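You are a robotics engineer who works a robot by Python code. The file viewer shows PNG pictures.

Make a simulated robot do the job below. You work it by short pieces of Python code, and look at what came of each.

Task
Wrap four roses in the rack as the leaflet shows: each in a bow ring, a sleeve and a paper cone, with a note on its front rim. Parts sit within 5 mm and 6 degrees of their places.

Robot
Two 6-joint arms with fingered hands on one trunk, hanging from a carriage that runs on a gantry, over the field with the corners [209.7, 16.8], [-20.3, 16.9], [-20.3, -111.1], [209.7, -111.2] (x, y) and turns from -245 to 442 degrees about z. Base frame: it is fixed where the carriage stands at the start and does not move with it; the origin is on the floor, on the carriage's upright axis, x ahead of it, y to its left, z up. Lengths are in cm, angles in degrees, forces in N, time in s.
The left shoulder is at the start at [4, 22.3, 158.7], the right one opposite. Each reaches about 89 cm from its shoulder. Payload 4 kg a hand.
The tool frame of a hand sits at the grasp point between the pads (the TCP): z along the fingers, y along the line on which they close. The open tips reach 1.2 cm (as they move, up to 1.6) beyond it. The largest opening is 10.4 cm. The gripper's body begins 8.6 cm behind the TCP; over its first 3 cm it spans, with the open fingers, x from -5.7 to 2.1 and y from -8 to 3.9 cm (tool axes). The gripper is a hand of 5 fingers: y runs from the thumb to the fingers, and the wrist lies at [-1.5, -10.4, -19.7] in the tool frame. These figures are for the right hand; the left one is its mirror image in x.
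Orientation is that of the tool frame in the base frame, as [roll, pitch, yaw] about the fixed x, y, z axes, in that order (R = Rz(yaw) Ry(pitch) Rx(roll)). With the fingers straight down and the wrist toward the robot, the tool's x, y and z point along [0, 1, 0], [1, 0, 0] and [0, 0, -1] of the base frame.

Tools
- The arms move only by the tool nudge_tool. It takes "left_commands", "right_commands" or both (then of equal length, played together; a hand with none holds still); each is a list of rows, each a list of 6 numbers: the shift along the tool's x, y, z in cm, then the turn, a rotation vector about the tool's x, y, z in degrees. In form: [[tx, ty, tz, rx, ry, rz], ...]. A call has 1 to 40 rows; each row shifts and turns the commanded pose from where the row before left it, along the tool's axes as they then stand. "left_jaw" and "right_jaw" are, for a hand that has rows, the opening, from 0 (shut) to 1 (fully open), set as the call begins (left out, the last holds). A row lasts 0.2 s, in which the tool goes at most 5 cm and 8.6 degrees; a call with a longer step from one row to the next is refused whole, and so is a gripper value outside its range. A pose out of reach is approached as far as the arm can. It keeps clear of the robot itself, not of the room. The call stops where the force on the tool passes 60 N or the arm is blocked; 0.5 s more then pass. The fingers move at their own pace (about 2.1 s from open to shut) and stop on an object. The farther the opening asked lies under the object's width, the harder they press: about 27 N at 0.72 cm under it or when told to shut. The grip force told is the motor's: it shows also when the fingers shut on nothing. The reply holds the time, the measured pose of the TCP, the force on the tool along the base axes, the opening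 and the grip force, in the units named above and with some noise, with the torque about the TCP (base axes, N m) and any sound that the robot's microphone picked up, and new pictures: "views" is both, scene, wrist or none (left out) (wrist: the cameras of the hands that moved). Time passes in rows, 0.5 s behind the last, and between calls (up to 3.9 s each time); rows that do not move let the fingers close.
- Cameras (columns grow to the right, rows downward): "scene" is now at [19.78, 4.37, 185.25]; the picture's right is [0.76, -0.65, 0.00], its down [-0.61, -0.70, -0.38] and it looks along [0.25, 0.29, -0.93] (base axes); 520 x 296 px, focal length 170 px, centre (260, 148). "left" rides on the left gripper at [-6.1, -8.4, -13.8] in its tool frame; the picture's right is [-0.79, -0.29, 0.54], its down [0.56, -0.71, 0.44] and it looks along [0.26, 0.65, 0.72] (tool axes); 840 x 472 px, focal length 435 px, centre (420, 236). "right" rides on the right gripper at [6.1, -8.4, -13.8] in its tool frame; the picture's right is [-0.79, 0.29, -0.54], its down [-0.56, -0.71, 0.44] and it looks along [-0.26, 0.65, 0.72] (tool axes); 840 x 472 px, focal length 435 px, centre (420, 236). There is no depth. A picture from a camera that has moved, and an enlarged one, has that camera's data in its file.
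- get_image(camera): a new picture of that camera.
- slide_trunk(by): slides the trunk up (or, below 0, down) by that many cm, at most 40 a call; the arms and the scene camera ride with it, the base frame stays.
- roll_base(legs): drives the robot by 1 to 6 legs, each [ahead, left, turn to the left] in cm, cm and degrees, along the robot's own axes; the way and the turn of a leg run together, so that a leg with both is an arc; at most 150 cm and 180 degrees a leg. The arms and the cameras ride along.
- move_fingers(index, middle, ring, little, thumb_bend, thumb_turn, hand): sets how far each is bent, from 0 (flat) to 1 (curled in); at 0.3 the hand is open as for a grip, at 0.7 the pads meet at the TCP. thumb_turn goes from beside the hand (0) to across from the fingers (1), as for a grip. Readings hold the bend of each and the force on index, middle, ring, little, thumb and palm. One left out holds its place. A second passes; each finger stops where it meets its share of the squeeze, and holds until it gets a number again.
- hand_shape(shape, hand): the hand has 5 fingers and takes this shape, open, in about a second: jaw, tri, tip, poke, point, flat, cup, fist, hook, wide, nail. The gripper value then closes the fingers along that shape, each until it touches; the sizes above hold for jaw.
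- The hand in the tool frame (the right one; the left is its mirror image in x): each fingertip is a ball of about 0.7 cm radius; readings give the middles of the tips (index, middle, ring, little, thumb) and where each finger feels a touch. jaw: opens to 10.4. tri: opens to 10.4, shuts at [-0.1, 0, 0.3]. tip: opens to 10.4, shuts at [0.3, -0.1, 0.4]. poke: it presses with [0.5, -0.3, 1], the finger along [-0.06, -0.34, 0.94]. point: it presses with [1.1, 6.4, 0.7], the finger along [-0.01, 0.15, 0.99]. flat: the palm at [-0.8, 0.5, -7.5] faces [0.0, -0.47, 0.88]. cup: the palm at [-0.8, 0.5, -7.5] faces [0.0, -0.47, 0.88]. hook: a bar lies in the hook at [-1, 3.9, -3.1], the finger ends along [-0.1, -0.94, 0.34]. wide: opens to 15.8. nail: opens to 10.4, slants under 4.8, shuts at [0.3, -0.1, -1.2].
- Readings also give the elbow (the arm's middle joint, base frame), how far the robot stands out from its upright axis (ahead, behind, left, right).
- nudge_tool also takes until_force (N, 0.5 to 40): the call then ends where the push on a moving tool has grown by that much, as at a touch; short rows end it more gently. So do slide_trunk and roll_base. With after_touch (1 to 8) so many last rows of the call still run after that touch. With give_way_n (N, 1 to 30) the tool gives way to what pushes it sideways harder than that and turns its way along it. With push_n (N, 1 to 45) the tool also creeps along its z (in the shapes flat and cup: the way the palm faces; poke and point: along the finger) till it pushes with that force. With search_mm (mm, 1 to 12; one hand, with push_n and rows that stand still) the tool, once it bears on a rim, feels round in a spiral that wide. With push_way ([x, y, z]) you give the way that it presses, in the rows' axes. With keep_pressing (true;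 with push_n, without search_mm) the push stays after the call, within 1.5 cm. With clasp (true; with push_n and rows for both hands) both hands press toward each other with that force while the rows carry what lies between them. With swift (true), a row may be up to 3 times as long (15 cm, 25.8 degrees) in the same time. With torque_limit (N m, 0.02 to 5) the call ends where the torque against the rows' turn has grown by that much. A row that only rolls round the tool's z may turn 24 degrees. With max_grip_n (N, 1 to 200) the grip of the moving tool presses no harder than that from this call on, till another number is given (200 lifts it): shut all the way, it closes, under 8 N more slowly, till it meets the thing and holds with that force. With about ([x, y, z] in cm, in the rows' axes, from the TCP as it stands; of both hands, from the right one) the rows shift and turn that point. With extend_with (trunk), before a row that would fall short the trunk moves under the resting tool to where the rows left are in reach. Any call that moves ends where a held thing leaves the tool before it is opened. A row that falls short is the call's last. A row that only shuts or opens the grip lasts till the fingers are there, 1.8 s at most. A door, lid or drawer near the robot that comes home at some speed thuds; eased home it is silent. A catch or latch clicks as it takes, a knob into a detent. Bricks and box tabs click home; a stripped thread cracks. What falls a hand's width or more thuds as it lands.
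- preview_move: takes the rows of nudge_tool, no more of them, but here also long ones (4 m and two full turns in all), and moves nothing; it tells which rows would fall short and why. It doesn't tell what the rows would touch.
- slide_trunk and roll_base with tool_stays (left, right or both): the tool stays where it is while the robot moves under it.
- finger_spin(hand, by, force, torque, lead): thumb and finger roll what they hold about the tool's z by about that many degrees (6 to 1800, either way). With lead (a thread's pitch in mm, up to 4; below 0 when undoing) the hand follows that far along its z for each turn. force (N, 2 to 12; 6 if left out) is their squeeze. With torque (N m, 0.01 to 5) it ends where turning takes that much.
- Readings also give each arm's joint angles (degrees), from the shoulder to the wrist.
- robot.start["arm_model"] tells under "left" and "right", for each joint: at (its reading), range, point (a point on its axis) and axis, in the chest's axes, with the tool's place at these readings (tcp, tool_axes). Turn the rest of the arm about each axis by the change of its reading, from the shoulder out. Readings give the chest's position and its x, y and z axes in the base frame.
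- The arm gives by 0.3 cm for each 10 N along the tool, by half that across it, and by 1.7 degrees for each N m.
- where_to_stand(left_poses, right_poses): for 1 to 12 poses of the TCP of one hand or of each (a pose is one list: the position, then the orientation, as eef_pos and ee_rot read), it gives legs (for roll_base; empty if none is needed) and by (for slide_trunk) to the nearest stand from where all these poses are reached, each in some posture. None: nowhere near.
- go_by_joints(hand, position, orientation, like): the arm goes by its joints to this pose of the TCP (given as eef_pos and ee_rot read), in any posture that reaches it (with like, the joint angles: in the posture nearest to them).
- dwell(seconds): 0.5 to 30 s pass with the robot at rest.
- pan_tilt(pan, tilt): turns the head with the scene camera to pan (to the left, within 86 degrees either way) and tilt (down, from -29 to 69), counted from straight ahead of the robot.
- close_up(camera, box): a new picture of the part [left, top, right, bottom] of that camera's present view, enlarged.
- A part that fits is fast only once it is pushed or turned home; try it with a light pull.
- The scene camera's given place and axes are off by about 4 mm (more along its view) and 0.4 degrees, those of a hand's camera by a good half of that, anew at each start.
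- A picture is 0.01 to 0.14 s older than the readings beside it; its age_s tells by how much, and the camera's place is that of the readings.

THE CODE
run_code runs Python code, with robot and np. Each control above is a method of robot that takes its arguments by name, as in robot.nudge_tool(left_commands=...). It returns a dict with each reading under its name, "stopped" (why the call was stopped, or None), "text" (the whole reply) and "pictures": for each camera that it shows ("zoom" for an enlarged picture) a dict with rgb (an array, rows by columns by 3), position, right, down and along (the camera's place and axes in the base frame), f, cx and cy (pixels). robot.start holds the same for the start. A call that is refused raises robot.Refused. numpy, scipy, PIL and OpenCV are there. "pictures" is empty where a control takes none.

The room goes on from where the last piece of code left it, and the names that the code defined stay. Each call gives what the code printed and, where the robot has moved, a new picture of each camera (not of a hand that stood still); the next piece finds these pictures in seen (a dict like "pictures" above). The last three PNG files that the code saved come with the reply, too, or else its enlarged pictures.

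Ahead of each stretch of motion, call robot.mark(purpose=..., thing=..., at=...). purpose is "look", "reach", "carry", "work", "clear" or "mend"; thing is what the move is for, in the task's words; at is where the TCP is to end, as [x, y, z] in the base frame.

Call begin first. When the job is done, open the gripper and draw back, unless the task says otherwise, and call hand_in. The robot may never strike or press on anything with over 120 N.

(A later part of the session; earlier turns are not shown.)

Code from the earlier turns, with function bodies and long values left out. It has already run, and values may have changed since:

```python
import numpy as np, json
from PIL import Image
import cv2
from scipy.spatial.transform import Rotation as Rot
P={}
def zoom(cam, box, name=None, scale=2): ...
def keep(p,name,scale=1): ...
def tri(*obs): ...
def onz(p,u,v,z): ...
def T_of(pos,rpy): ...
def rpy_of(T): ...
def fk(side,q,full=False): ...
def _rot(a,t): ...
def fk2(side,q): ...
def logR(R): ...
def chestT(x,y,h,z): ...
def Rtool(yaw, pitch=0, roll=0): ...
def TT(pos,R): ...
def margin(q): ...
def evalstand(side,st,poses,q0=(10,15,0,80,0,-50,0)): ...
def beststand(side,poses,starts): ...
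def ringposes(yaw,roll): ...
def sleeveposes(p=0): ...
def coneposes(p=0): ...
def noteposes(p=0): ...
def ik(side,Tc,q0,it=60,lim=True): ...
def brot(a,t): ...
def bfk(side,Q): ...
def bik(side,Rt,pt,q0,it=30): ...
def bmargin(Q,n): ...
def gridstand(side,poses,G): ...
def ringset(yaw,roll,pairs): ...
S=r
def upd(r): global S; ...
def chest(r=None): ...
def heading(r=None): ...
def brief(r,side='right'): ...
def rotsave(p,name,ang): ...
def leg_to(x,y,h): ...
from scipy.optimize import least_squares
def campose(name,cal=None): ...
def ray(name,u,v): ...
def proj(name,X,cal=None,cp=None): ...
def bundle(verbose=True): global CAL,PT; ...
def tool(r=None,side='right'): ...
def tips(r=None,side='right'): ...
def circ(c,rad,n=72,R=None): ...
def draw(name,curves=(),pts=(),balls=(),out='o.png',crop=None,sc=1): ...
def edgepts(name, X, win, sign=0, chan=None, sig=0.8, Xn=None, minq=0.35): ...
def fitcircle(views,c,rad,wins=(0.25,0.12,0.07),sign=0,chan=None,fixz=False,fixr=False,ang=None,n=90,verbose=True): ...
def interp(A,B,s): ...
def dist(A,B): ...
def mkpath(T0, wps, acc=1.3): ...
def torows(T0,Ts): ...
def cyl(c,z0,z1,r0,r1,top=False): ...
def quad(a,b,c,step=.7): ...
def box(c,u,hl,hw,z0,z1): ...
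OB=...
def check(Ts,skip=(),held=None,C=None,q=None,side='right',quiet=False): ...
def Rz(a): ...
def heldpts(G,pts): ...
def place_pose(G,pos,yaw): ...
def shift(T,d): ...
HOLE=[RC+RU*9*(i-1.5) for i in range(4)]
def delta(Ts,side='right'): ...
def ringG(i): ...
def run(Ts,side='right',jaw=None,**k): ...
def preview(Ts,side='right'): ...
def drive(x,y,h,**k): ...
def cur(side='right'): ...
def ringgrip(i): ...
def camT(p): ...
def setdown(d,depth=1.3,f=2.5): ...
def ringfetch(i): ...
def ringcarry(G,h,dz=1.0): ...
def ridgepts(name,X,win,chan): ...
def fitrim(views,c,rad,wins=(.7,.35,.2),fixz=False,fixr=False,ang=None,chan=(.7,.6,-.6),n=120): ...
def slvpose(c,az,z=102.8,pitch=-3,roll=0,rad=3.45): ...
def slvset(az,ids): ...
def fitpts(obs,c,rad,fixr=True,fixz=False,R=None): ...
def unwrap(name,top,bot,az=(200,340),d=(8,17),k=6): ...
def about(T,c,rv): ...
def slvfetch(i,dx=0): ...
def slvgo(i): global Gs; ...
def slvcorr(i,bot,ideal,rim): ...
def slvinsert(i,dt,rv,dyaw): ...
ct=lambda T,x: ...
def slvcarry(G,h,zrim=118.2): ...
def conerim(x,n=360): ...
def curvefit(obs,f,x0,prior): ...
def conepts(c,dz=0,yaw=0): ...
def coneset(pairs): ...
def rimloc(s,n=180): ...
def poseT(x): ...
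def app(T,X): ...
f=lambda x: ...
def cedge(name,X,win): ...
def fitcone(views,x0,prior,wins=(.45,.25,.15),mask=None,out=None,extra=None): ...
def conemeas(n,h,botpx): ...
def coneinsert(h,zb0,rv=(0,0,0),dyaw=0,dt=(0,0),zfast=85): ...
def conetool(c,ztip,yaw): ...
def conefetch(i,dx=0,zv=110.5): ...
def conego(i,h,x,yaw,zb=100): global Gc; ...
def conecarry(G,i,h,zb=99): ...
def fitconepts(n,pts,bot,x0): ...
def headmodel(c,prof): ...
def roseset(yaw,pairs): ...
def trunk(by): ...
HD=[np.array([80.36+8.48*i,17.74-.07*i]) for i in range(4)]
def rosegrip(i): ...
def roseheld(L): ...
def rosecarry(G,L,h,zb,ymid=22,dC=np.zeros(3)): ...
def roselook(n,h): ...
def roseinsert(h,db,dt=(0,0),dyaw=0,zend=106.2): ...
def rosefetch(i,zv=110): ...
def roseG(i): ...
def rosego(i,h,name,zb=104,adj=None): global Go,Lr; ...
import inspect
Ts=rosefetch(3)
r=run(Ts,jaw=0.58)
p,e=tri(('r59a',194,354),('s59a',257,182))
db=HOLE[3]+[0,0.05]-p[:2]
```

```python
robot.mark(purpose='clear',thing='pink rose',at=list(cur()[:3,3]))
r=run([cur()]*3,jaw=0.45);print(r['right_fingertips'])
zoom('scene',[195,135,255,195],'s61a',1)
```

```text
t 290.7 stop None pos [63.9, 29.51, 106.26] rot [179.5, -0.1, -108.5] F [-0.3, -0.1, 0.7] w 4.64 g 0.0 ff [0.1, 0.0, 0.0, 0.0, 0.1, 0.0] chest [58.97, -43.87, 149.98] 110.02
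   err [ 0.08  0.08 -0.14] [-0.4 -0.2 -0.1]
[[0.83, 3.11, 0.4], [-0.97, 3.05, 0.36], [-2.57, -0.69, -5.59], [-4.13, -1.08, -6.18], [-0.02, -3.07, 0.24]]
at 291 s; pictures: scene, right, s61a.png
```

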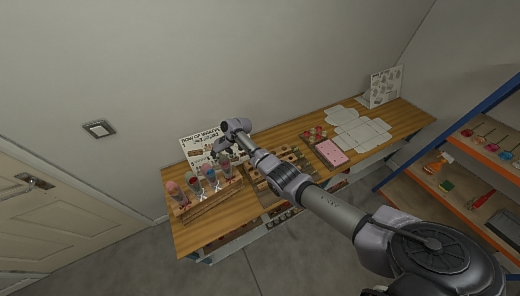

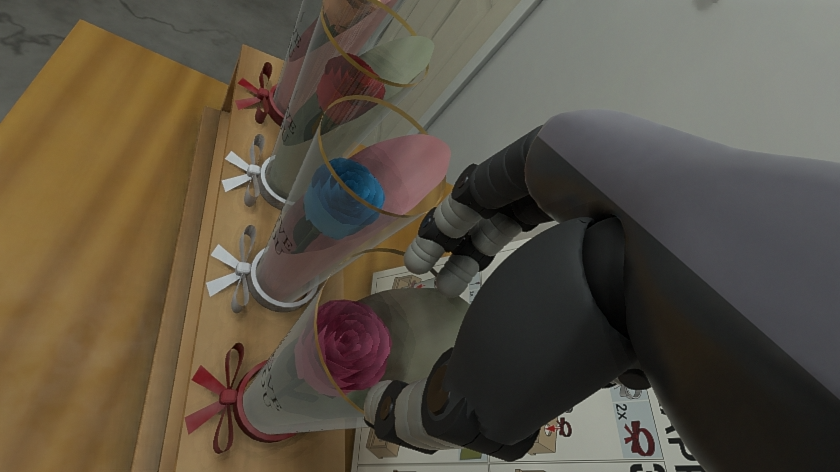

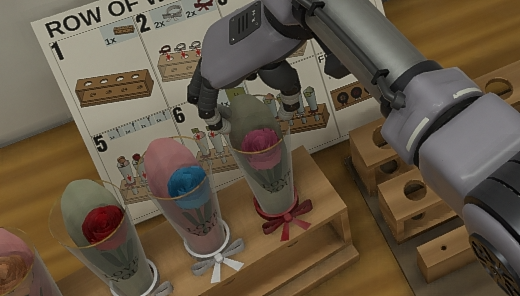

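```python
zoom('right',[220,220,480,470],'r61b',1)
cs=[]
for h in range(4):
    cs+= [circ([*HOLE[h],101.3],2.15),circ([*HOLE[h],105.2],3.59)]
draw('s61a',curves=cs,out='a.png',sc=2)
print({k:P[k]['rgb'].shape for k in ['r11b','r14b','s11b','s3b','s28a','s30a','s38a','s42a','s1d','r2c','r29a','s58n']})
Image.fromarray(P['r11b']['rgb']).save('b.png');Image.fromarray(P['r14b']['rgb']).save('c.png')
```

```text
{'r11b': (472, 840, 3), 'r14b': (472, 840, 3), 's11b': (592, 1040, 3), 's3b': (592, 1040, 3), 's28a': (592, 1040, 3), 's30a': (592, 1040, 3), 's38a': (592, 1040, 3), 's42a': (592, 1040, 3), 's1d': (592, 1040, 3), 'r2c': (472, 840, 3), 'r29a': (472, 840, 3), 's58n': (296, 520, 3)}
at 291 s; pictures: a.png, b.png, c.png
```

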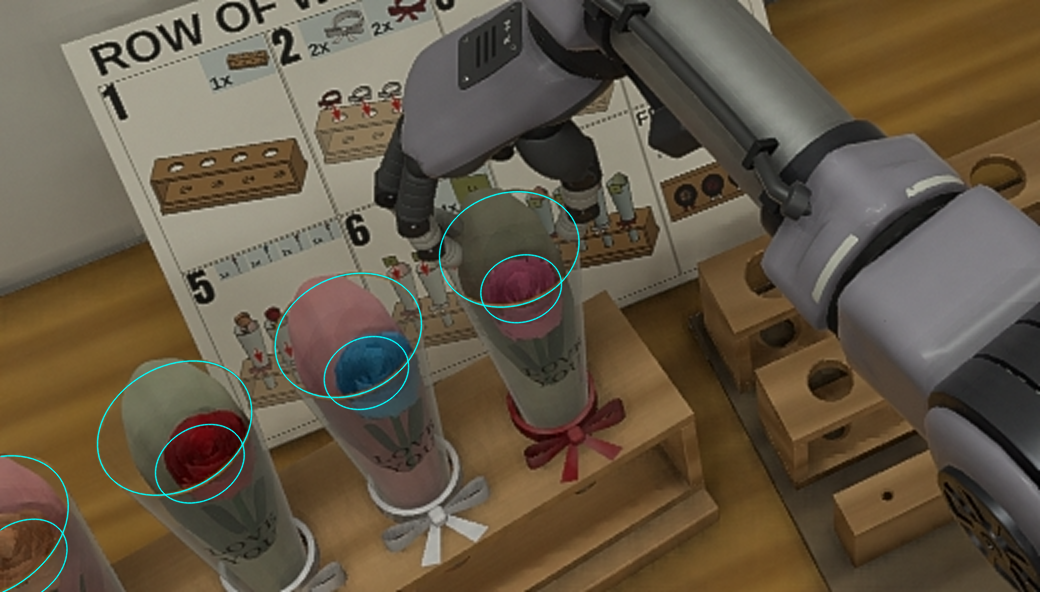

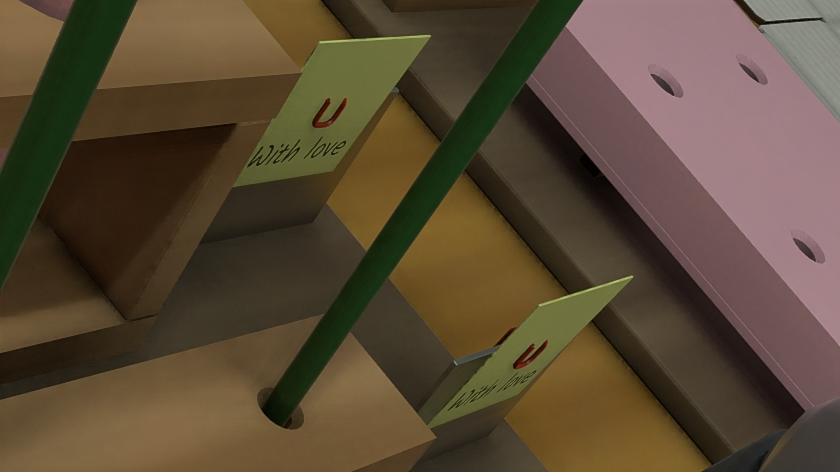

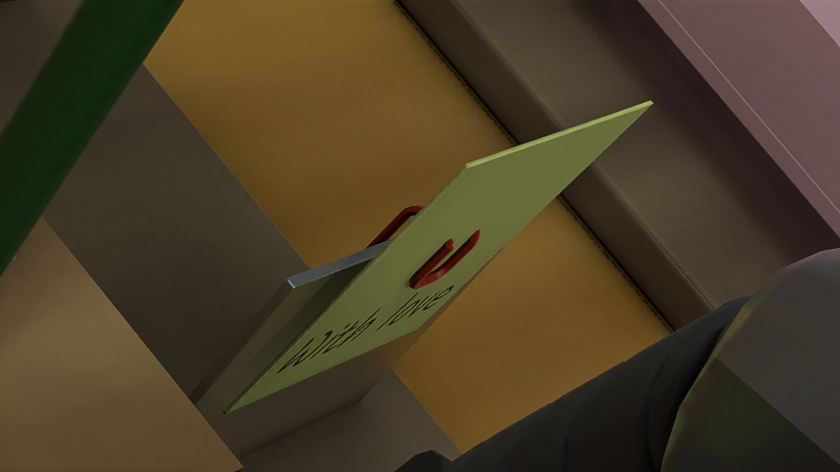

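```python
def crop_at(name,X,half,size=500):
    uv=proj(name,[X])[0];o,R=campose(name);d=(np.array(X)-o)@R[:,2];hp=half*P[name]['f']/d
    sc=size/(2*hp);M=np.array([[sc,0,size/2-sc*uv[0]+sc*.5-.5],[0,sc,size/2-sc*uv[1]+sc*.5-.5]])
    im=cv2.warpAffine(P[name]['rgb'],M,(size,size),flags=cv2.INTER_CUBIC)
    cv2.putText(im,name+' %.1f'%sc,(5,20),0,.6,(255,255,0),1);return im
ims=[crop_at(n,[115,21,81],16,400) for n in ['s11b','s3b','s28a','s30a','s38a','s42a','s1d','s58n','r2c']]
Image.fromarray(np.vstack([np.hstack(ims[i:i+3]) for i in (0,3,6)])).save('a.png')
# all pictures in which the notes fall
for n in P:
    try:
        o,R=campose(n);X=np.array([115,18,82.]);d=(X-o)@R[:,2]
        uv=proj(n,[X])[0];h,w=P[n]['rgb'].shape[:2]
        if d>0 and 0<uv[0]<w and 0<uv[1]<h and P[n]['f']/d>9: print(n,np.round(o,0),round(P[n]['f']/d,1),np.round(uv))
    except Exception as ex: pass
```

```text
l0a [ 39.  30. 132.] 11.2 [334.  63.]
s0e [ 20.   4. 185.] 13.0 [636. 351.]
s1b [ 31.  -1. 185.] 12.1 [667. 395.]
s1d [ 31.  -1. 185.] 21.0 [945. 250.]
r2c [ 76.   4. 121.] 13.6 [687. 197.]
s2b [ 28. -18. 187.] 13.9 [563.  83.]
r3 [ 76.   4. 104.] 10.0 [464.  74.]
s3b [ 28. -18. 170.] 17.2 [791.  39.]
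r4 [79. 12. 95.] 12.6 [570.  63.]
r11 [86.  9. 97.] 13.6 [471.  83.]
r11b [86.  9. 97.] 47.7 [528. 291.]
s11b [ 45. -18. 170.] 16.7 [461. 239.]
r14b [96. 12. 92.] 97.3 [421. 123.]
r14 [96. 12. 92.] 20.6 [475.  86.]
s16a [ 45. -18. 170.] 18.7 [815. 534.]
s19a [ 45. -18. 170.] 12.2 [808. 333.]
s19b [ 45. -18. 170.] 17.7 [992. 389.]
s28a [ 62. -18. 170.] 13.7 [801. 318.]
s30a [ 62. -18. 170.] 14.8 [823. 342.]
s38a [ 62. -18. 170.] 14.8 [823. 342.]
s41a [ 44. -22. 170.] 13.8 [892. 293.]
s42a [ 44. -22. 170.] 15.0 [651. 218.]
at 291 s; pictures: a.png
```

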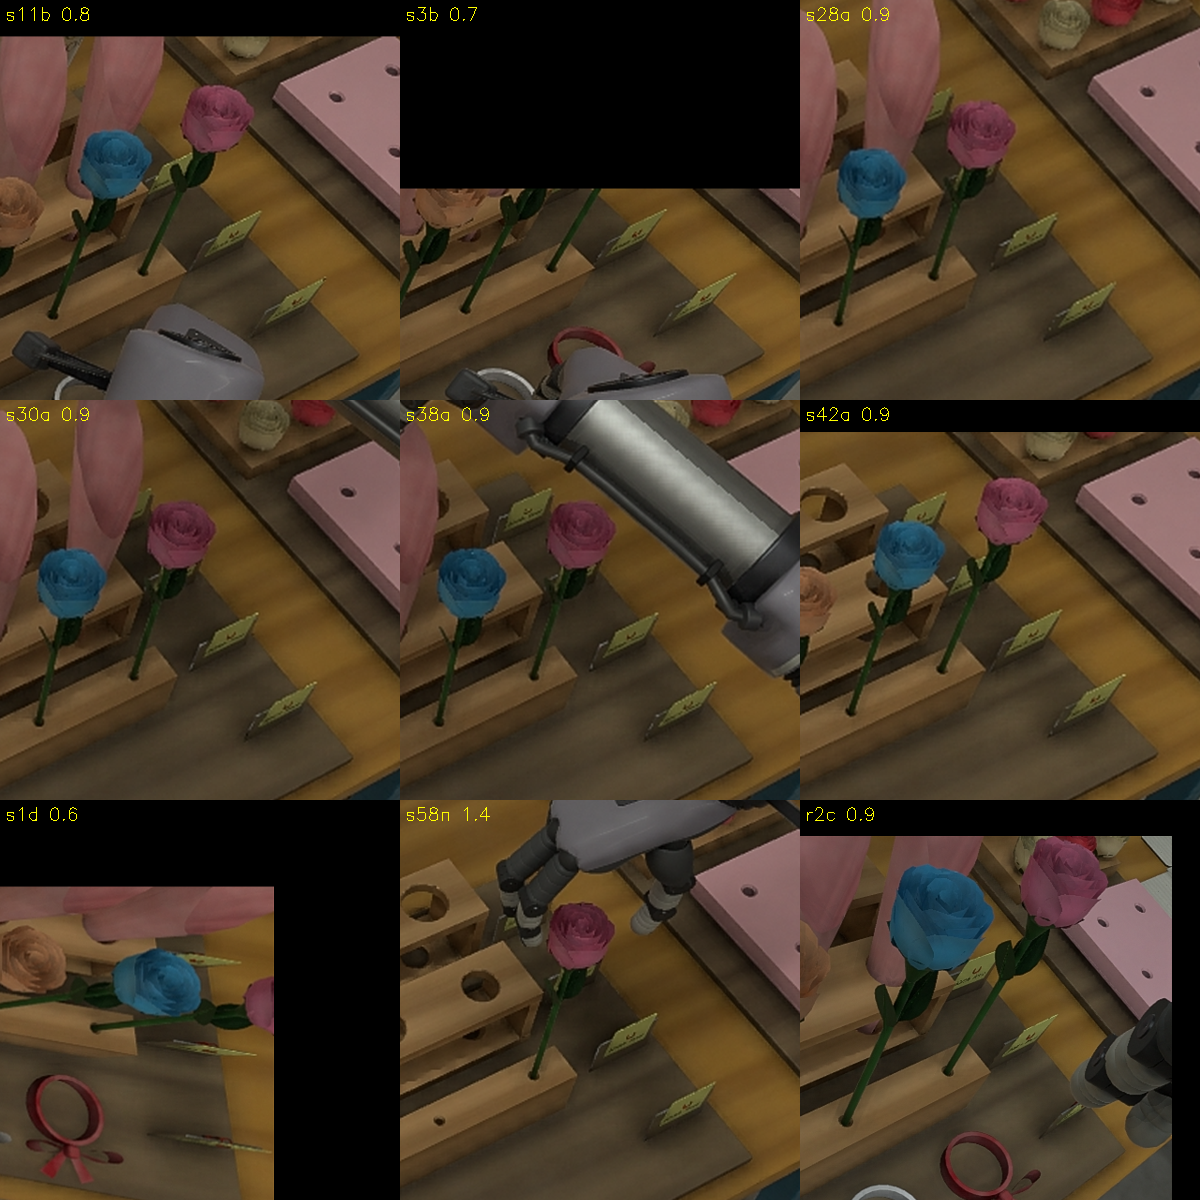

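```python
zoom('scene',[283,140,333,180],'s61n',2)
N2=dict(tl=[('r11b',539,305),('r14b',467,166)],tr=[('r11b',633,276),('r14b',652,102)],bl=[('r11b',434,427),('r14b',225,413)],ptl=[('r11b',456,363),('r14b',291,286)],
 ub=[('r11b',517,367),('r14b',415,286)],ul=[('r11b',533,345),('r14b',451,241)],ur=[('r11b',547,341),('r14b',478,231)],hk=[('r11b',512,329),('r14b',409,209)])
for k,v in N2.items(): print(k,*tri(*v))
Image.fromarray(cv2.resize(P['r14b']['rgb'][80:440,180:680],None,fx=2.4,fy=2.4,interpolation=cv2.INTER_CUBIC)).save('b.png')
Image.fromarray(cv2.resize(P['r11b']['rgb'][20:470,190:660],None,fx=2.4,fy=2.4,interpolation=cv2.INTER_CUBIC)).save('c.png')
```

```text
tl [105.71  14.93  86.92] [0.04, 0.04]
tr [112.55  15.88  85.03] [0.03, 0.03]
bl [111.09  16.54  80.67] [0.02, 0.02]
ptl [111.43  17.02  81.82] [0.11, 0.11]
ub [111.48  16.11  82.76] [0.08, 0.08]
ul [110.1   15.79  84.07] [0.08, 0.08]
ur [110.46  15.76  84.11] [0.06, 0.06]
hk [109.24  16.    84.44] [0.09, 0.09]
at 291 s; pictures: s61n.png, b.png, c.png
```

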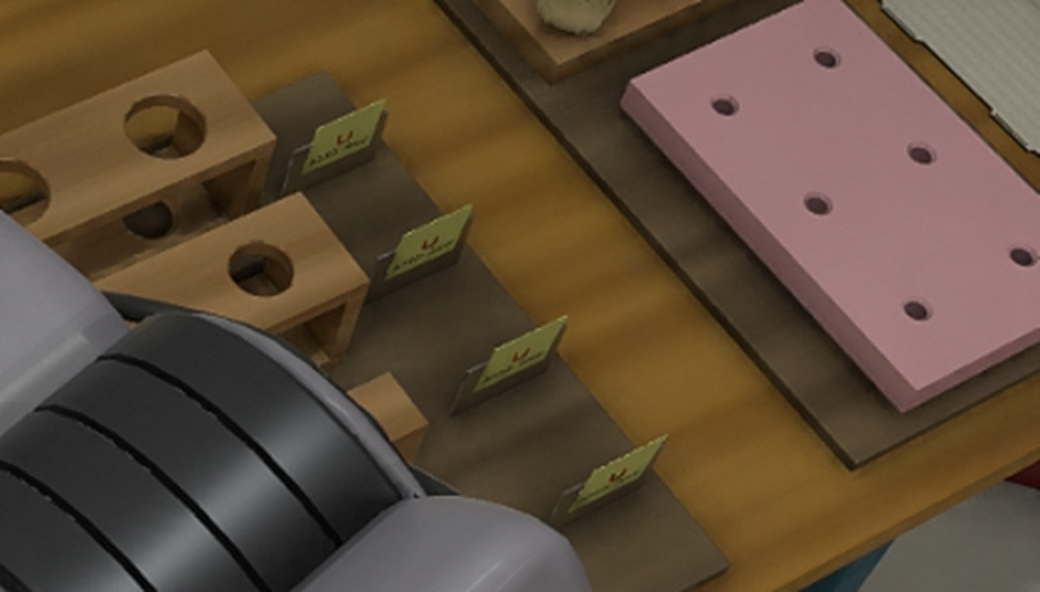

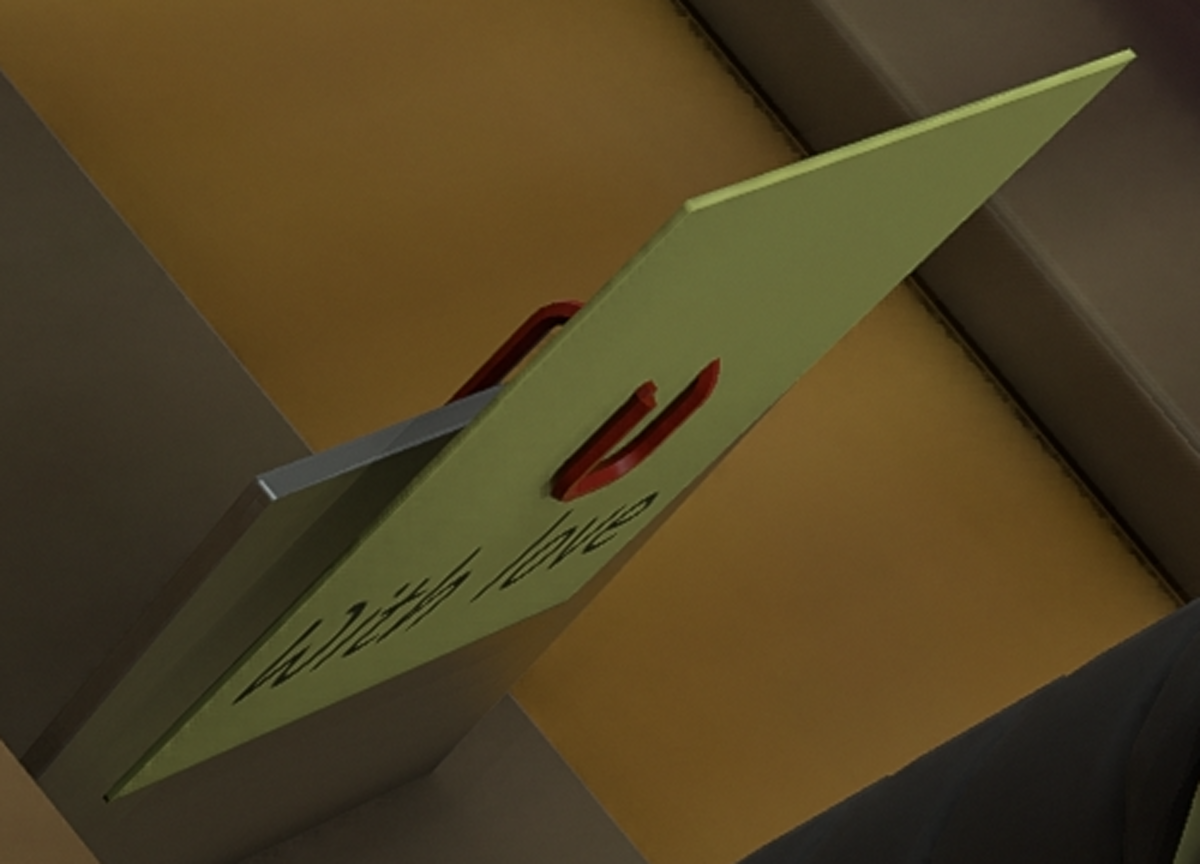

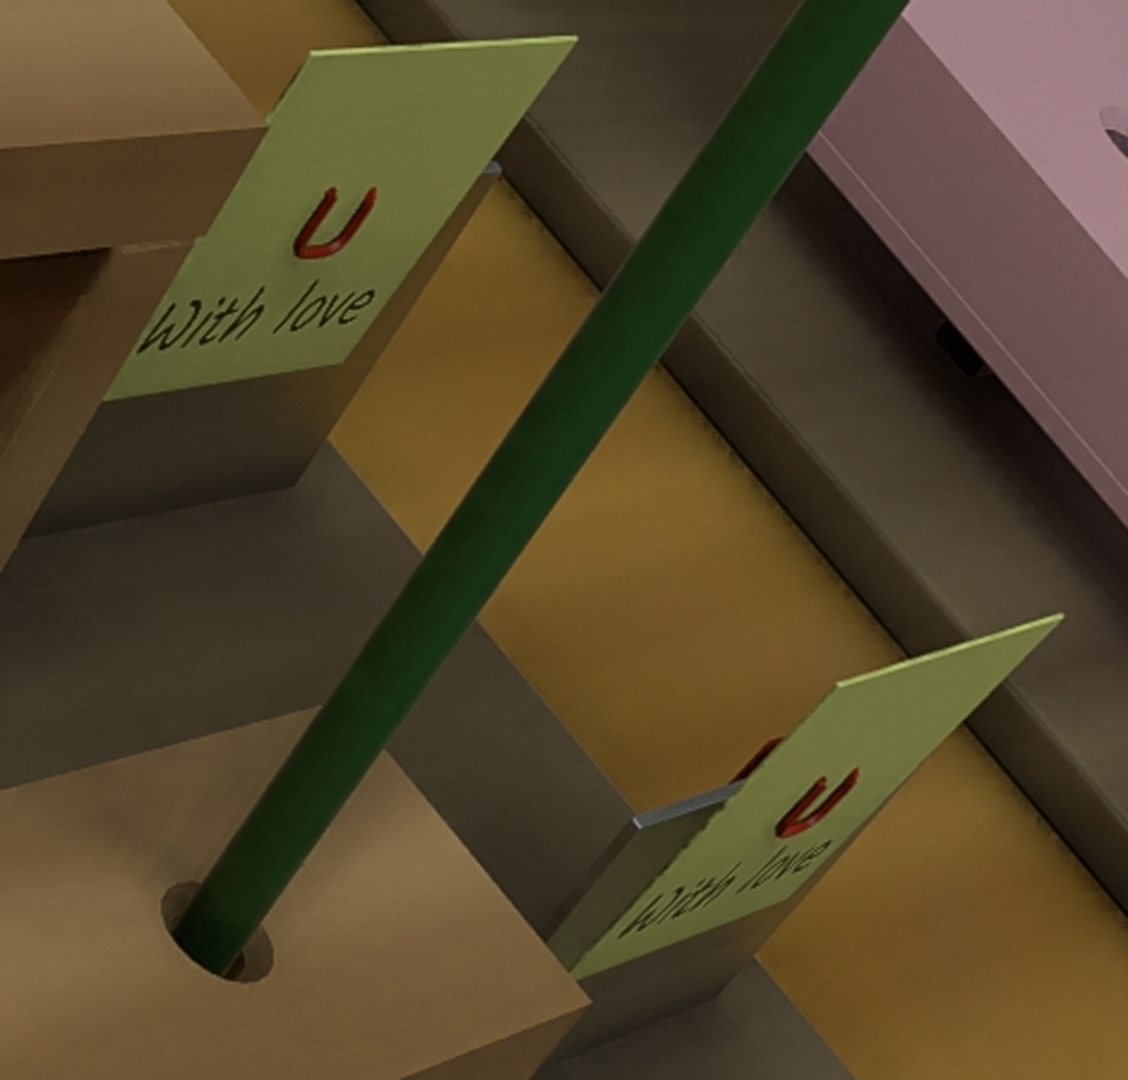

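```python
def grid_crop(name,box,sc,out=None,step=10):
    x0,y0,x1,y1=box;im=cv2.resize(P[name]['rgb'][y0:y1,x0:x1],None,fx=sc,fy=sc,interpolation=cv2.INTER_CUBIC).copy()
    for x in range((x0//step+1)*step,x1,step):
        cv2.line(im,(int((x-x0)*sc),0),(int((x-x0)*sc),8),(255,255,0),1)
        if x%(2*step)==0: cv2.putText(im,str(x),(int((x-x0)*sc)-14,22),0,.45,(255,255,0),1)
    for y in range((y0//step+1)*step,y1,step):
        cv2.line(im,(0,int((y-y0)*sc)),(8,int((y-y0)*sc)),(255,255,0),1)
        if y%(2*step)==0: cv2.putText(im,str(y),(10,int((y-y0)*sc)+5),0,.45,(255,255,0),1)
    if out: Image.fromarray(im).save(out)
    return im
a=[grid_crop('s61n',b,4) for b in ([540,420,680,540],[440,300,580,420],[350,190,490,310],[270,85,410,205])]
Image.fromarray(np.vstack([np.hstack(a[:2]),np.hstack(a[2:])])).save('a.png')
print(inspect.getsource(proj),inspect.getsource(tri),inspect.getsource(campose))
```

```text
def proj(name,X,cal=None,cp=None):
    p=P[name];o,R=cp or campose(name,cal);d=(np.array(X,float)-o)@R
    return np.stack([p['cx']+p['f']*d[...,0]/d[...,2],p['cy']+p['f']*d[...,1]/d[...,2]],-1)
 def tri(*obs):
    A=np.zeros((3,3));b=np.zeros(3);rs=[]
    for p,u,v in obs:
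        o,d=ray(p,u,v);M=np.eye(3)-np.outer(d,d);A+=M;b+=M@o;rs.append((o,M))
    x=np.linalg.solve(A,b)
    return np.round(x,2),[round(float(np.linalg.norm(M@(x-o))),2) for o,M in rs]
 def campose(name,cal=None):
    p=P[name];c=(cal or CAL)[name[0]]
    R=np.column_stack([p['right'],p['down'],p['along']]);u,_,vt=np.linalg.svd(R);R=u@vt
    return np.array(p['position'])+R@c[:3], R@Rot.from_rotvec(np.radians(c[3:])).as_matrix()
at 291 s; pictures: a.png
```

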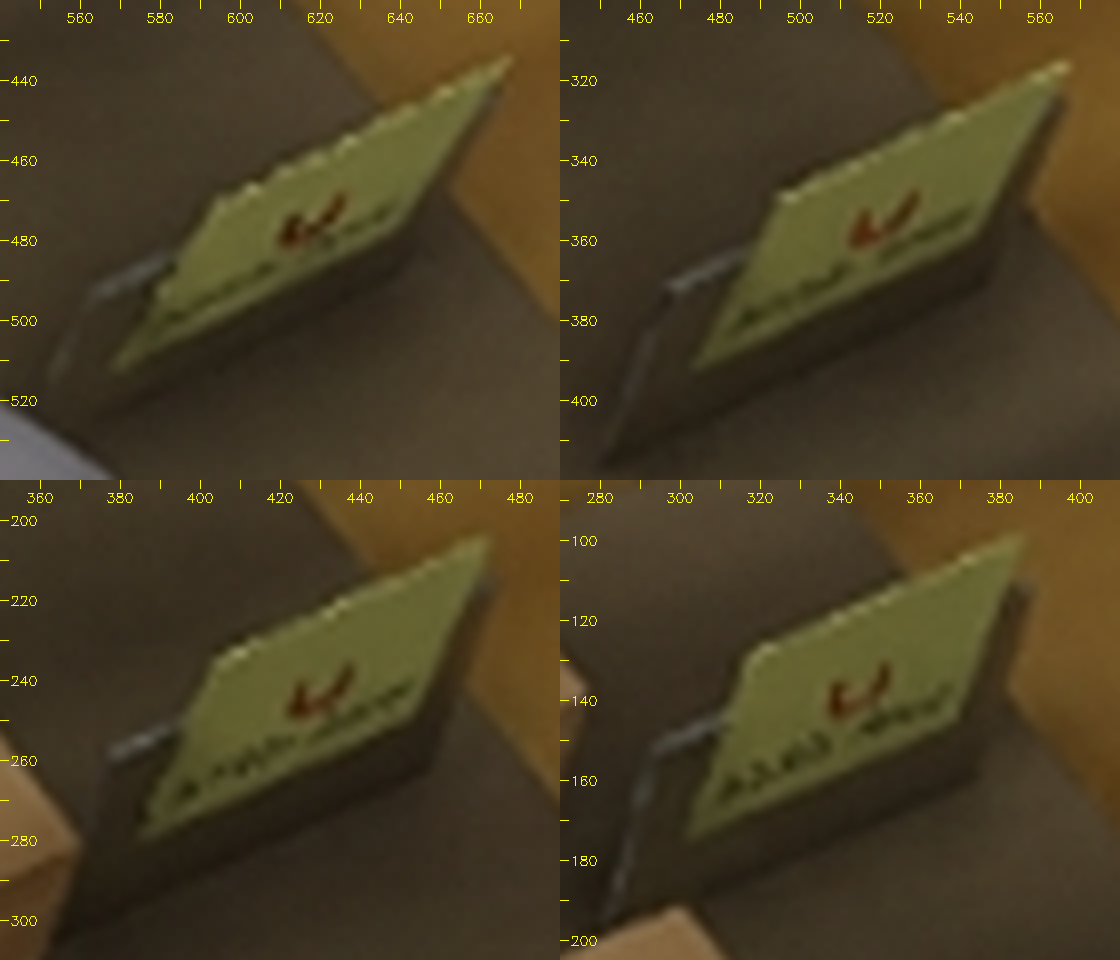

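```python
OBN=[(0,'s61n',dict(tl=(594,471),tr=(669,433),bl=(567,513),br=(640,477),ptl=(563,494),pbr=(641,486))),
(1,'s61n',dict(tl=(495,349.5),tr=(568,314.5),bl=(473,393),br=(545,359),ptl=(466,372.5),pbr=(547,370),pbl=(451,415))),
(2,'s61n',dict(tl=(404,235.5),tr=(473,203),bl=(385,281),br=(454,249),ptl=(377,259),pbr=(457,262))),
(3,'s61n',dict(tl=(318,128.5),tr=(387,97.5),bl=(301,175.5),br=(370,144),ptl=(293,152.5),pbr=(374,158.5))),
(1,'r14b',dict(tl=(180+688/2.4,80+210/2.4),tr=(180+1135/2.4,80+54/2.4),bl=(180+107/2.4,80+801/2.4),br=(180+565/2.4,80+602/2.4),ptl=(180+273/2.4,80+500/2.4),pbr=(180+433/2.4,80+773/2.4))),
(1,'r11b',dict(tl=(190+837/2.4,20+687/2.4),tr=(190+1065/2.4,20+616/2.4),ptl=(190+640/2.4,20+826/2.4),pbr=(190+718/2.4,20+996/2.4))),
(2,'r11b',dict(tl=(190+311/2.4,20+54/2.4),tr=(190+579/2.4,20+39/2.4),br=(190+343/2.4,20+363/2.4),pbr=(190+295/2.4,20+486/2.4),ptr=(190+499/2.4,20+175/2.4)))]
def notepts(v,i):
    W,H,lean,zt,x0,y0,dy,pw,pz,py=v[:10];R=Rz(-.5);c=np.array([x0,y0,0])+R@[0,dy*i,0];l=np.radians(lean)
    d=dict(tl=[-W/2,0,zt],tr=[W/2,0,zt],bl=[-W/2,H*np.sin(l),zt-H*np.cos(l)],br=[W/2,H*np.sin(l),zt-H*np.cos(l)],ptl=[-pw/2,py,pz],ptr=[pw/2,py,pz],pbr=[pw/2,py,77.2],pbl=[-pw/2,py,77.2])
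    return {k:c+R@np.array(x) for k,x in d.items()}
def res(v):
    out=[]
    for i,n,d in OBN:
        q=notepts(v,i);off=v[10:13] if n=='r14b' else v[13:16] if n=='r11b' else np.zeros(3)
        for k,uv in d.items():
            o,dr=ray(n,*uv);e=(q[k]+off-o);e=e-dr*(e@dr);out+=list(e/(0.06 if n[0]=='s' else 0.015))
    return np.r_[out,v[10:16]/.2]
s=least_squares(res,[5,4,0,84,115,9,8,6.5,82,.3,0,0,0,0,0,0]);NV=s.x;print(np.round(s.x,2),np.sqrt(np.mean(s.fun**2)))
print(np.round(np.sqrt(np.diag(np.linalg.inv(s.jac.T@s.jac))),2))
for n,out,cr,sc in (('s61n','a.png',[250,80,700,540],2),('r14b','b.png',None,1),('r11b','c.png',None,1)):
    off=NV[10:13] if n=='r14b' else NV[13:16] if n=='r11b' else 0
    cs=[]
    for i in range(4):
        q=notepts(NV,i);cs+=[np.array([q[k] for k in ('tl','tr','br','bl','tl')])+off,np.array([q[k] for k in ('ptl','ptr','pbr','pbl','ptl')])+off]
    draw(n,curves=cs,out=out,crop=cr,sc=sc)
```

```text
[  4.03   3.99   3.27  82.96 115.04  10.14   6.99   5.55  81.15   0.31
   0.23  -0.26  -0.01   0.11  -0.06  -0.03] 0.5666798569512052
[0.02 0.02 0.16 0.02 0.02 0.02 0.01 0.03 0.02 0.01 0.08 0.03 0.05 0.06
 0.03 0.04]
at 291 s; pictures: a.png, b.png, c.png
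```

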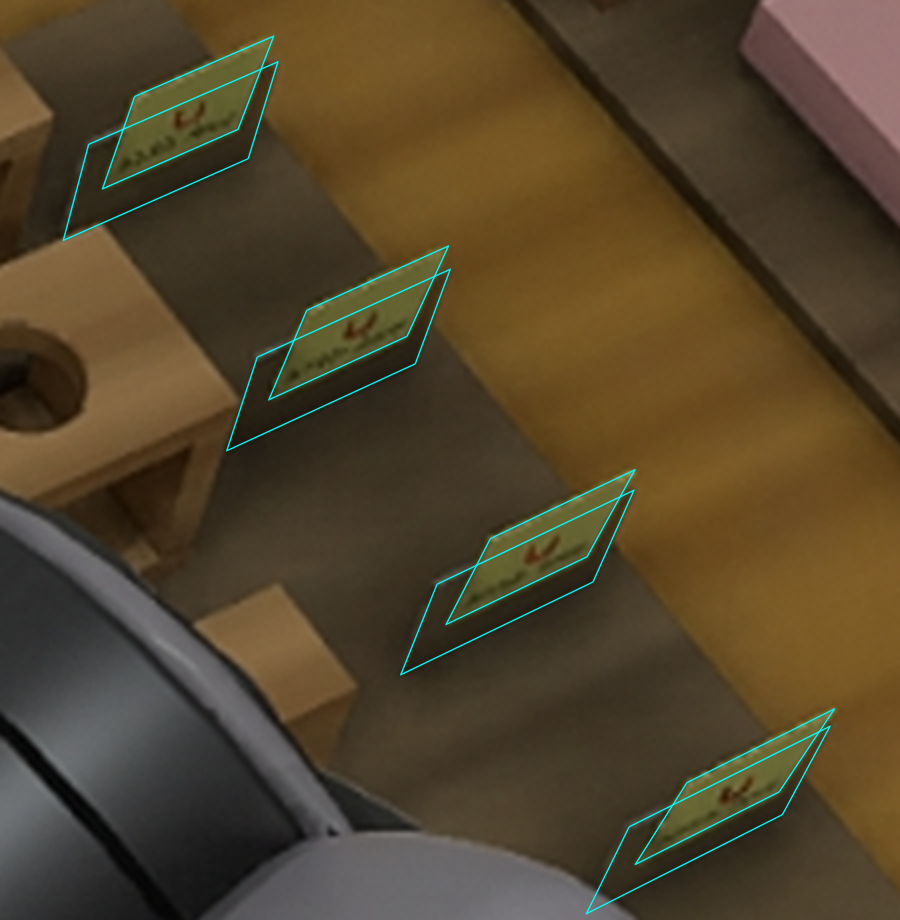

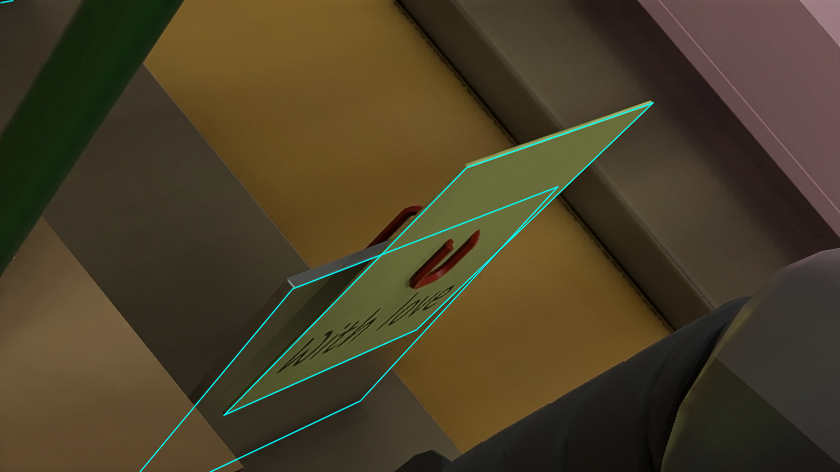

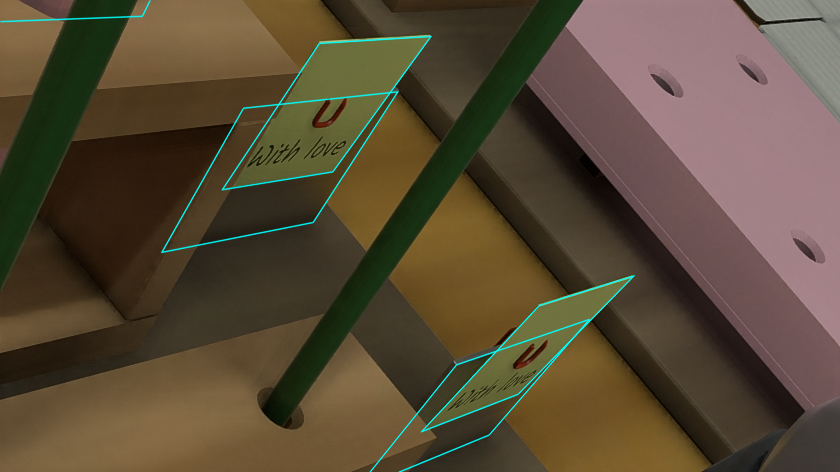

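```python
def noteT(i,v=None):
    v=NV if v is None else v
    R=Rz(-.5);return TT(np.array([v[4],v[5],v[3]])+R@[0,v[6]*i,0],R@Rot.from_euler('x',v[2],degrees=True).as_matrix())
def onplane(n,uv,T,ax,val,off=0):
    o,d=ray(n,*uv);o=o-off;Ti=np.linalg.inv(T);o=app(Ti,[o])[0];d=Ti[:3,:3]@d;return np.round(o+d*(val-o[ax])/d[ax],2)
f14=lambda u,v:(180+u/2.4,80+v/2.4);f11=lambda u,v:(190+u/2.4,20+v/2.4)
T=noteT(1);o14=NV[10:13];o11=NV[13:16]
for k,uv in dict(ul=(648,392),ur=(712,370),ub=(570,492),bl=(107,801)).items(): print(k,onplane('r14b',f14(*uv),T,1,-.05 if k!='bl' else 0,o14))
for k,uv in dict(ul=(335,190),ur=(371,190),ub=(315,254)).items(): print(k,onplane('r11b',f11(*uv),noteT(2),1,-.05,o11))
for x in (-.3,0,.3):
  for k,uv in dict(h1=(575,311),h2=(548,315),h3=(520,338),h4=(465,395)).items(): print(x,k,onplane('r14b',f14(*uv),T,0,x,o14))
print('plate',onplane('r14b',f14(258,477),T,0,-2.78,o14),onplane('r14b',f14(273,500),T,0,-2.78,o14))
grid_crop('r14b',[340,180,500,310],7,'a.png')
grid_crop('r11b',[480,310,570,380],10,'b.png');
```

```text
ul [-0.39 -0.05 -1.55]
ur [ 0.23 -0.05 -1.58]
ub [-0.04 -0.05 -2.36]
bl [-2.05  0.   -3.95]
ul [-0.36 -0.05 -1.52]
ur [ 0.22 -0.05 -1.57]
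ub [ 0.03 -0.05 -2.31]
-0.3 h1 [-0.3   0.45 -1.65]
-0.3 h2 [-0.3   0.53 -1.76]
-0.3 h3 [-0.3   0.55 -1.94]
-0.3 h4 [-0.3   0.55 -2.34]
0 h1 [ 0.    0.53 -1.82]
0 h2 [ 0.    0.6  -1.94]
0 h3 [ 0.    0.62 -2.12]
0 h4 [ 0.    0.62 -2.52]
0.3 h1 [ 0.3   0.6  -1.99]
0.3 h2 [ 0.3   0.67 -2.12]
0.3 h3 [ 0.3   0.69 -2.3 ]
0.3 h4 [ 0.3   0.69 -2.71]
plate [-2.78  0.32 -1.8 ] [-2.78  0.2  -1.81]
at 291 s; pictures: a.png, b.png
```

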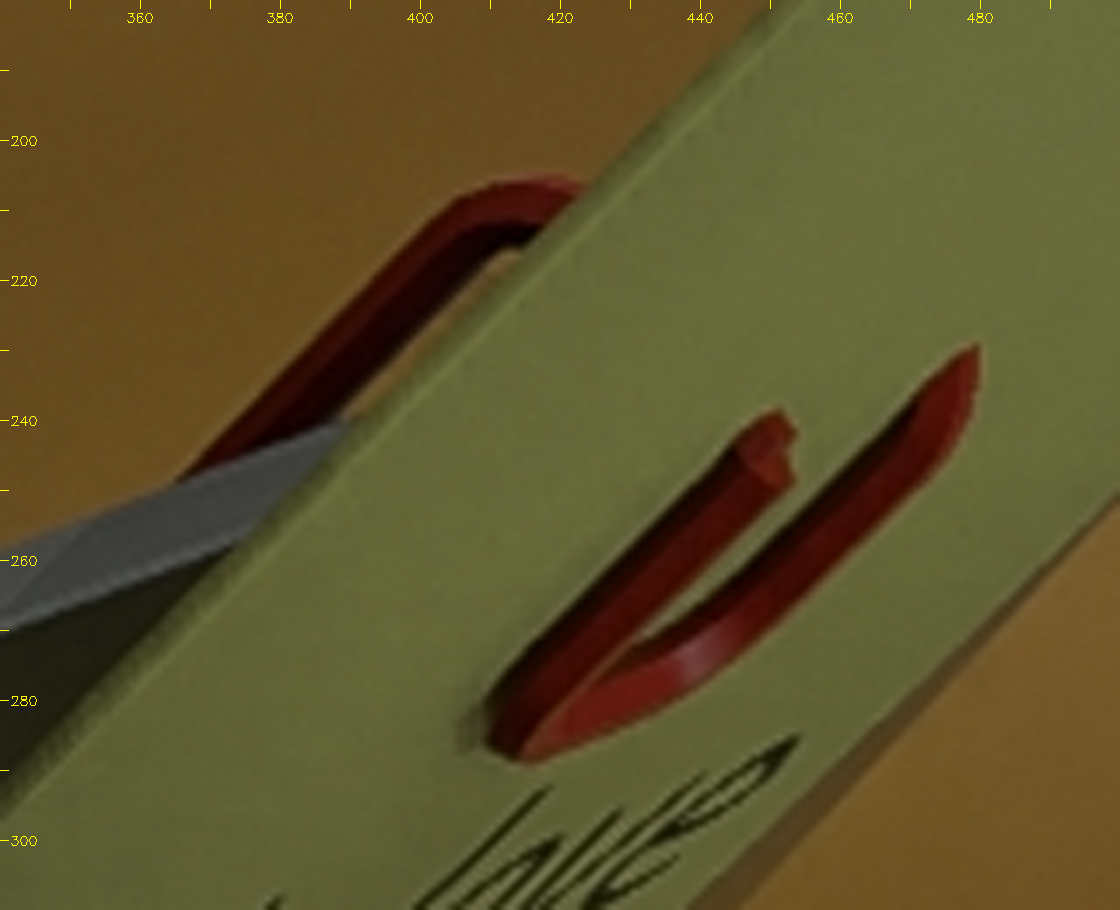

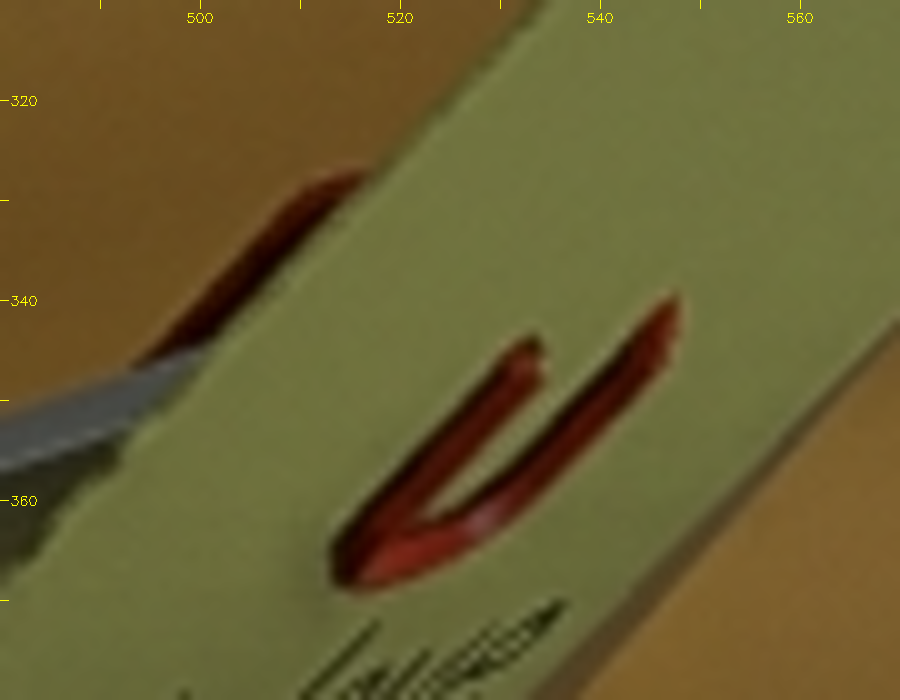

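```python
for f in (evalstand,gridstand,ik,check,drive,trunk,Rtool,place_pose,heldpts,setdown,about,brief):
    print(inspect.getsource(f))
print(robot.start['arm_model']['right'])
print({k:v for k,v in S.items() if k not in('pictures','text')})
print(OB)
```

```text
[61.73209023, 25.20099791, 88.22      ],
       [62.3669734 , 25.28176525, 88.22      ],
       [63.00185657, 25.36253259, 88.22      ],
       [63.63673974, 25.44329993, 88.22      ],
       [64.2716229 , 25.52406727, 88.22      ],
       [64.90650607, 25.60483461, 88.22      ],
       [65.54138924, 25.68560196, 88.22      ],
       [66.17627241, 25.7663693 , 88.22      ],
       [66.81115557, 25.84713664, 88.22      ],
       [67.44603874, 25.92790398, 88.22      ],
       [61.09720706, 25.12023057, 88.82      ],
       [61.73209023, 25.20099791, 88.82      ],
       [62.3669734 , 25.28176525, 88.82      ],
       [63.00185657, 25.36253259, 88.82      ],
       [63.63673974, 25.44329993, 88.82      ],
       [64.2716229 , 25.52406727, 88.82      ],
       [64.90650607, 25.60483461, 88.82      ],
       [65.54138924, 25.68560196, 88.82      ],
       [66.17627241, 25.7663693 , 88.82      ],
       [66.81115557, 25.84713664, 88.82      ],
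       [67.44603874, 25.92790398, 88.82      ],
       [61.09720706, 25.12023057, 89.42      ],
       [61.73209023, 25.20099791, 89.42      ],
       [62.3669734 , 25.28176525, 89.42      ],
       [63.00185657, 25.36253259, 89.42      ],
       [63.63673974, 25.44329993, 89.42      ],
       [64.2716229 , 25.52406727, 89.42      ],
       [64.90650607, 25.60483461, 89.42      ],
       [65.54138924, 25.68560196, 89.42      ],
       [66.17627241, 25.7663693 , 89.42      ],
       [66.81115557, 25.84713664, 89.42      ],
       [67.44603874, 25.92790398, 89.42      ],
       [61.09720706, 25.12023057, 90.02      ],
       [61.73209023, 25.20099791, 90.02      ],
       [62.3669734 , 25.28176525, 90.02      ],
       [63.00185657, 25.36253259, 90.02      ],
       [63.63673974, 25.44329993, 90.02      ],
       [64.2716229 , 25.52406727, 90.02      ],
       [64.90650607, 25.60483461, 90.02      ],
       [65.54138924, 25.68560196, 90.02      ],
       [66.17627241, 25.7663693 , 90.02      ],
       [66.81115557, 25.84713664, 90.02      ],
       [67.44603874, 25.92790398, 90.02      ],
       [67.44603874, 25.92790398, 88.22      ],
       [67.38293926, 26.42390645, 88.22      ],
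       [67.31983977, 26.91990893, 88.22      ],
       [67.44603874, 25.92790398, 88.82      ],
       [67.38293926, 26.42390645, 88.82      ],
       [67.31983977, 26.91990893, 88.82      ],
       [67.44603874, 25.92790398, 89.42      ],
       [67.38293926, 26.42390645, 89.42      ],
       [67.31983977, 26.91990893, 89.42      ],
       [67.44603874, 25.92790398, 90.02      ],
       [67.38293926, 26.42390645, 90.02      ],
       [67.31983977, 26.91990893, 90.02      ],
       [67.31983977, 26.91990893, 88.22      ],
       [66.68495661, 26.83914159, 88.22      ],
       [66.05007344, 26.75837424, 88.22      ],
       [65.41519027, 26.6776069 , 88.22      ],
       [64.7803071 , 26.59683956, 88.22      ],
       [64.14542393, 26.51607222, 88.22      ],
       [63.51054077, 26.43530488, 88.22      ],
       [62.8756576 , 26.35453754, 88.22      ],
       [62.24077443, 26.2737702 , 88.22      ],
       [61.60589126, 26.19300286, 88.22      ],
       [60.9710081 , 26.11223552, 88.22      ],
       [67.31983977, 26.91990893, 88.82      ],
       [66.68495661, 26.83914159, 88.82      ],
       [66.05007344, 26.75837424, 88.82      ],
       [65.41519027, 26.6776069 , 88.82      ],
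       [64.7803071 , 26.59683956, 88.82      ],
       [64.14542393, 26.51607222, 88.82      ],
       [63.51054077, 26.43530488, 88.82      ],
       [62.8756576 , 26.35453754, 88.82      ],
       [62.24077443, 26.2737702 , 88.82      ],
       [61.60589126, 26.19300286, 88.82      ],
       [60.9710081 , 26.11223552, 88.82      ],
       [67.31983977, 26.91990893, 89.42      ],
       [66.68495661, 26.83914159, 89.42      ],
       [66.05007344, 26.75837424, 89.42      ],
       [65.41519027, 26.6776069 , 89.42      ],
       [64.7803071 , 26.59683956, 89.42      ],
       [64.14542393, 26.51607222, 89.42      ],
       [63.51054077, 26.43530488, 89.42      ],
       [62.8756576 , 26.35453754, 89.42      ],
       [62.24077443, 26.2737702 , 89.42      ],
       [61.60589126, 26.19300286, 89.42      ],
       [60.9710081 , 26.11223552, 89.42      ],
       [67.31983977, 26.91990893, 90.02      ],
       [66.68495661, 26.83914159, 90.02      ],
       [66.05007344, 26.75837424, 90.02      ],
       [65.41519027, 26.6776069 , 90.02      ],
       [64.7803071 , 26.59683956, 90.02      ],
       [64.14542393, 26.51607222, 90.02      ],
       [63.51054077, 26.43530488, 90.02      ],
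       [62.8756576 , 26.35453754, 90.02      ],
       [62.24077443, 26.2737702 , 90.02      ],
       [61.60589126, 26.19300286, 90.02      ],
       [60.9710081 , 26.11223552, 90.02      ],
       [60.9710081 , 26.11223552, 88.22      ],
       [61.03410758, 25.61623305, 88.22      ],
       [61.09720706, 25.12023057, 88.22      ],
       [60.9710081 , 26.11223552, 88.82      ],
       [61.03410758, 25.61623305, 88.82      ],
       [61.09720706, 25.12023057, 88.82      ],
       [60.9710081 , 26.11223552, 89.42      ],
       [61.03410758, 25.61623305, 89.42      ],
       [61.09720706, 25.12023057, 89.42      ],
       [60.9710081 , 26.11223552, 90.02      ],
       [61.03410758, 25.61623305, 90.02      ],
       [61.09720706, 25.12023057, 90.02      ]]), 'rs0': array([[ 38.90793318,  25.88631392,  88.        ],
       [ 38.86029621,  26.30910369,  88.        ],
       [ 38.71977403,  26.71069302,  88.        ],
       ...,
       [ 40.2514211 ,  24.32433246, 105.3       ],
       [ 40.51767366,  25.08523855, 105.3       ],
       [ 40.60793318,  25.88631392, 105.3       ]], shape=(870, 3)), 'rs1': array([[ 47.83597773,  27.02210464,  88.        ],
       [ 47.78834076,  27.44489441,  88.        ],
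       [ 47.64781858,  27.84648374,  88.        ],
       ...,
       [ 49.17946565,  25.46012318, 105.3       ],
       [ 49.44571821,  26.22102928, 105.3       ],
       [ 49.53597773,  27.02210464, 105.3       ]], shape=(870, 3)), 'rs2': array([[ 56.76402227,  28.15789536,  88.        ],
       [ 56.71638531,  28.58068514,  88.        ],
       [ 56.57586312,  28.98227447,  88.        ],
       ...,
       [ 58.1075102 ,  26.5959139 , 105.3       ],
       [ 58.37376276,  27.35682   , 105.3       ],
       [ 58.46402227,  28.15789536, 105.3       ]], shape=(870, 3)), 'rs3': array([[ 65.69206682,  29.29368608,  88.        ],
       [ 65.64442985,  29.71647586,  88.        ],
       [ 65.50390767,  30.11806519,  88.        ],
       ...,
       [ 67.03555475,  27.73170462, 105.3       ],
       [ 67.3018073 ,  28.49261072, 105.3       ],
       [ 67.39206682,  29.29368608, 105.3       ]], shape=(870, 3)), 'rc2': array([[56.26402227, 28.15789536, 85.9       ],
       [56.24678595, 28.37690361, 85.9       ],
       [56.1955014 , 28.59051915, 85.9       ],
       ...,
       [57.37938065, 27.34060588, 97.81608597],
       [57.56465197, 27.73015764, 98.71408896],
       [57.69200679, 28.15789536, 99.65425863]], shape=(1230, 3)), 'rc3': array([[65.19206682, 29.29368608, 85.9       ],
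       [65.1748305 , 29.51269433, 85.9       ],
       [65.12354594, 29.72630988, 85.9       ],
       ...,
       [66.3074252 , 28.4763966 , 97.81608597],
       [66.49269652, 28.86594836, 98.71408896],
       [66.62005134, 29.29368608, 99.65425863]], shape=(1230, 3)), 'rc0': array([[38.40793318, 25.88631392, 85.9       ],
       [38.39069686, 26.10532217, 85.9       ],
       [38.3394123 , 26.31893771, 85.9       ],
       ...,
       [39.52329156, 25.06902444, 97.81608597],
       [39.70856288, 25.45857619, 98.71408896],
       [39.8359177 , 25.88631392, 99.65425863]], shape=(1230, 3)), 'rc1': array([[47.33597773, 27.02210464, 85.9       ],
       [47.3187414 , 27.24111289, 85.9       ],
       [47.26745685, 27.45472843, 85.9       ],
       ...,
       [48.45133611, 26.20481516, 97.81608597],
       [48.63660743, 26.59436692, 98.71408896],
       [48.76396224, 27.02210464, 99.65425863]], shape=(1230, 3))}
at 291 s; pictures: none, as the robot has not moved
```

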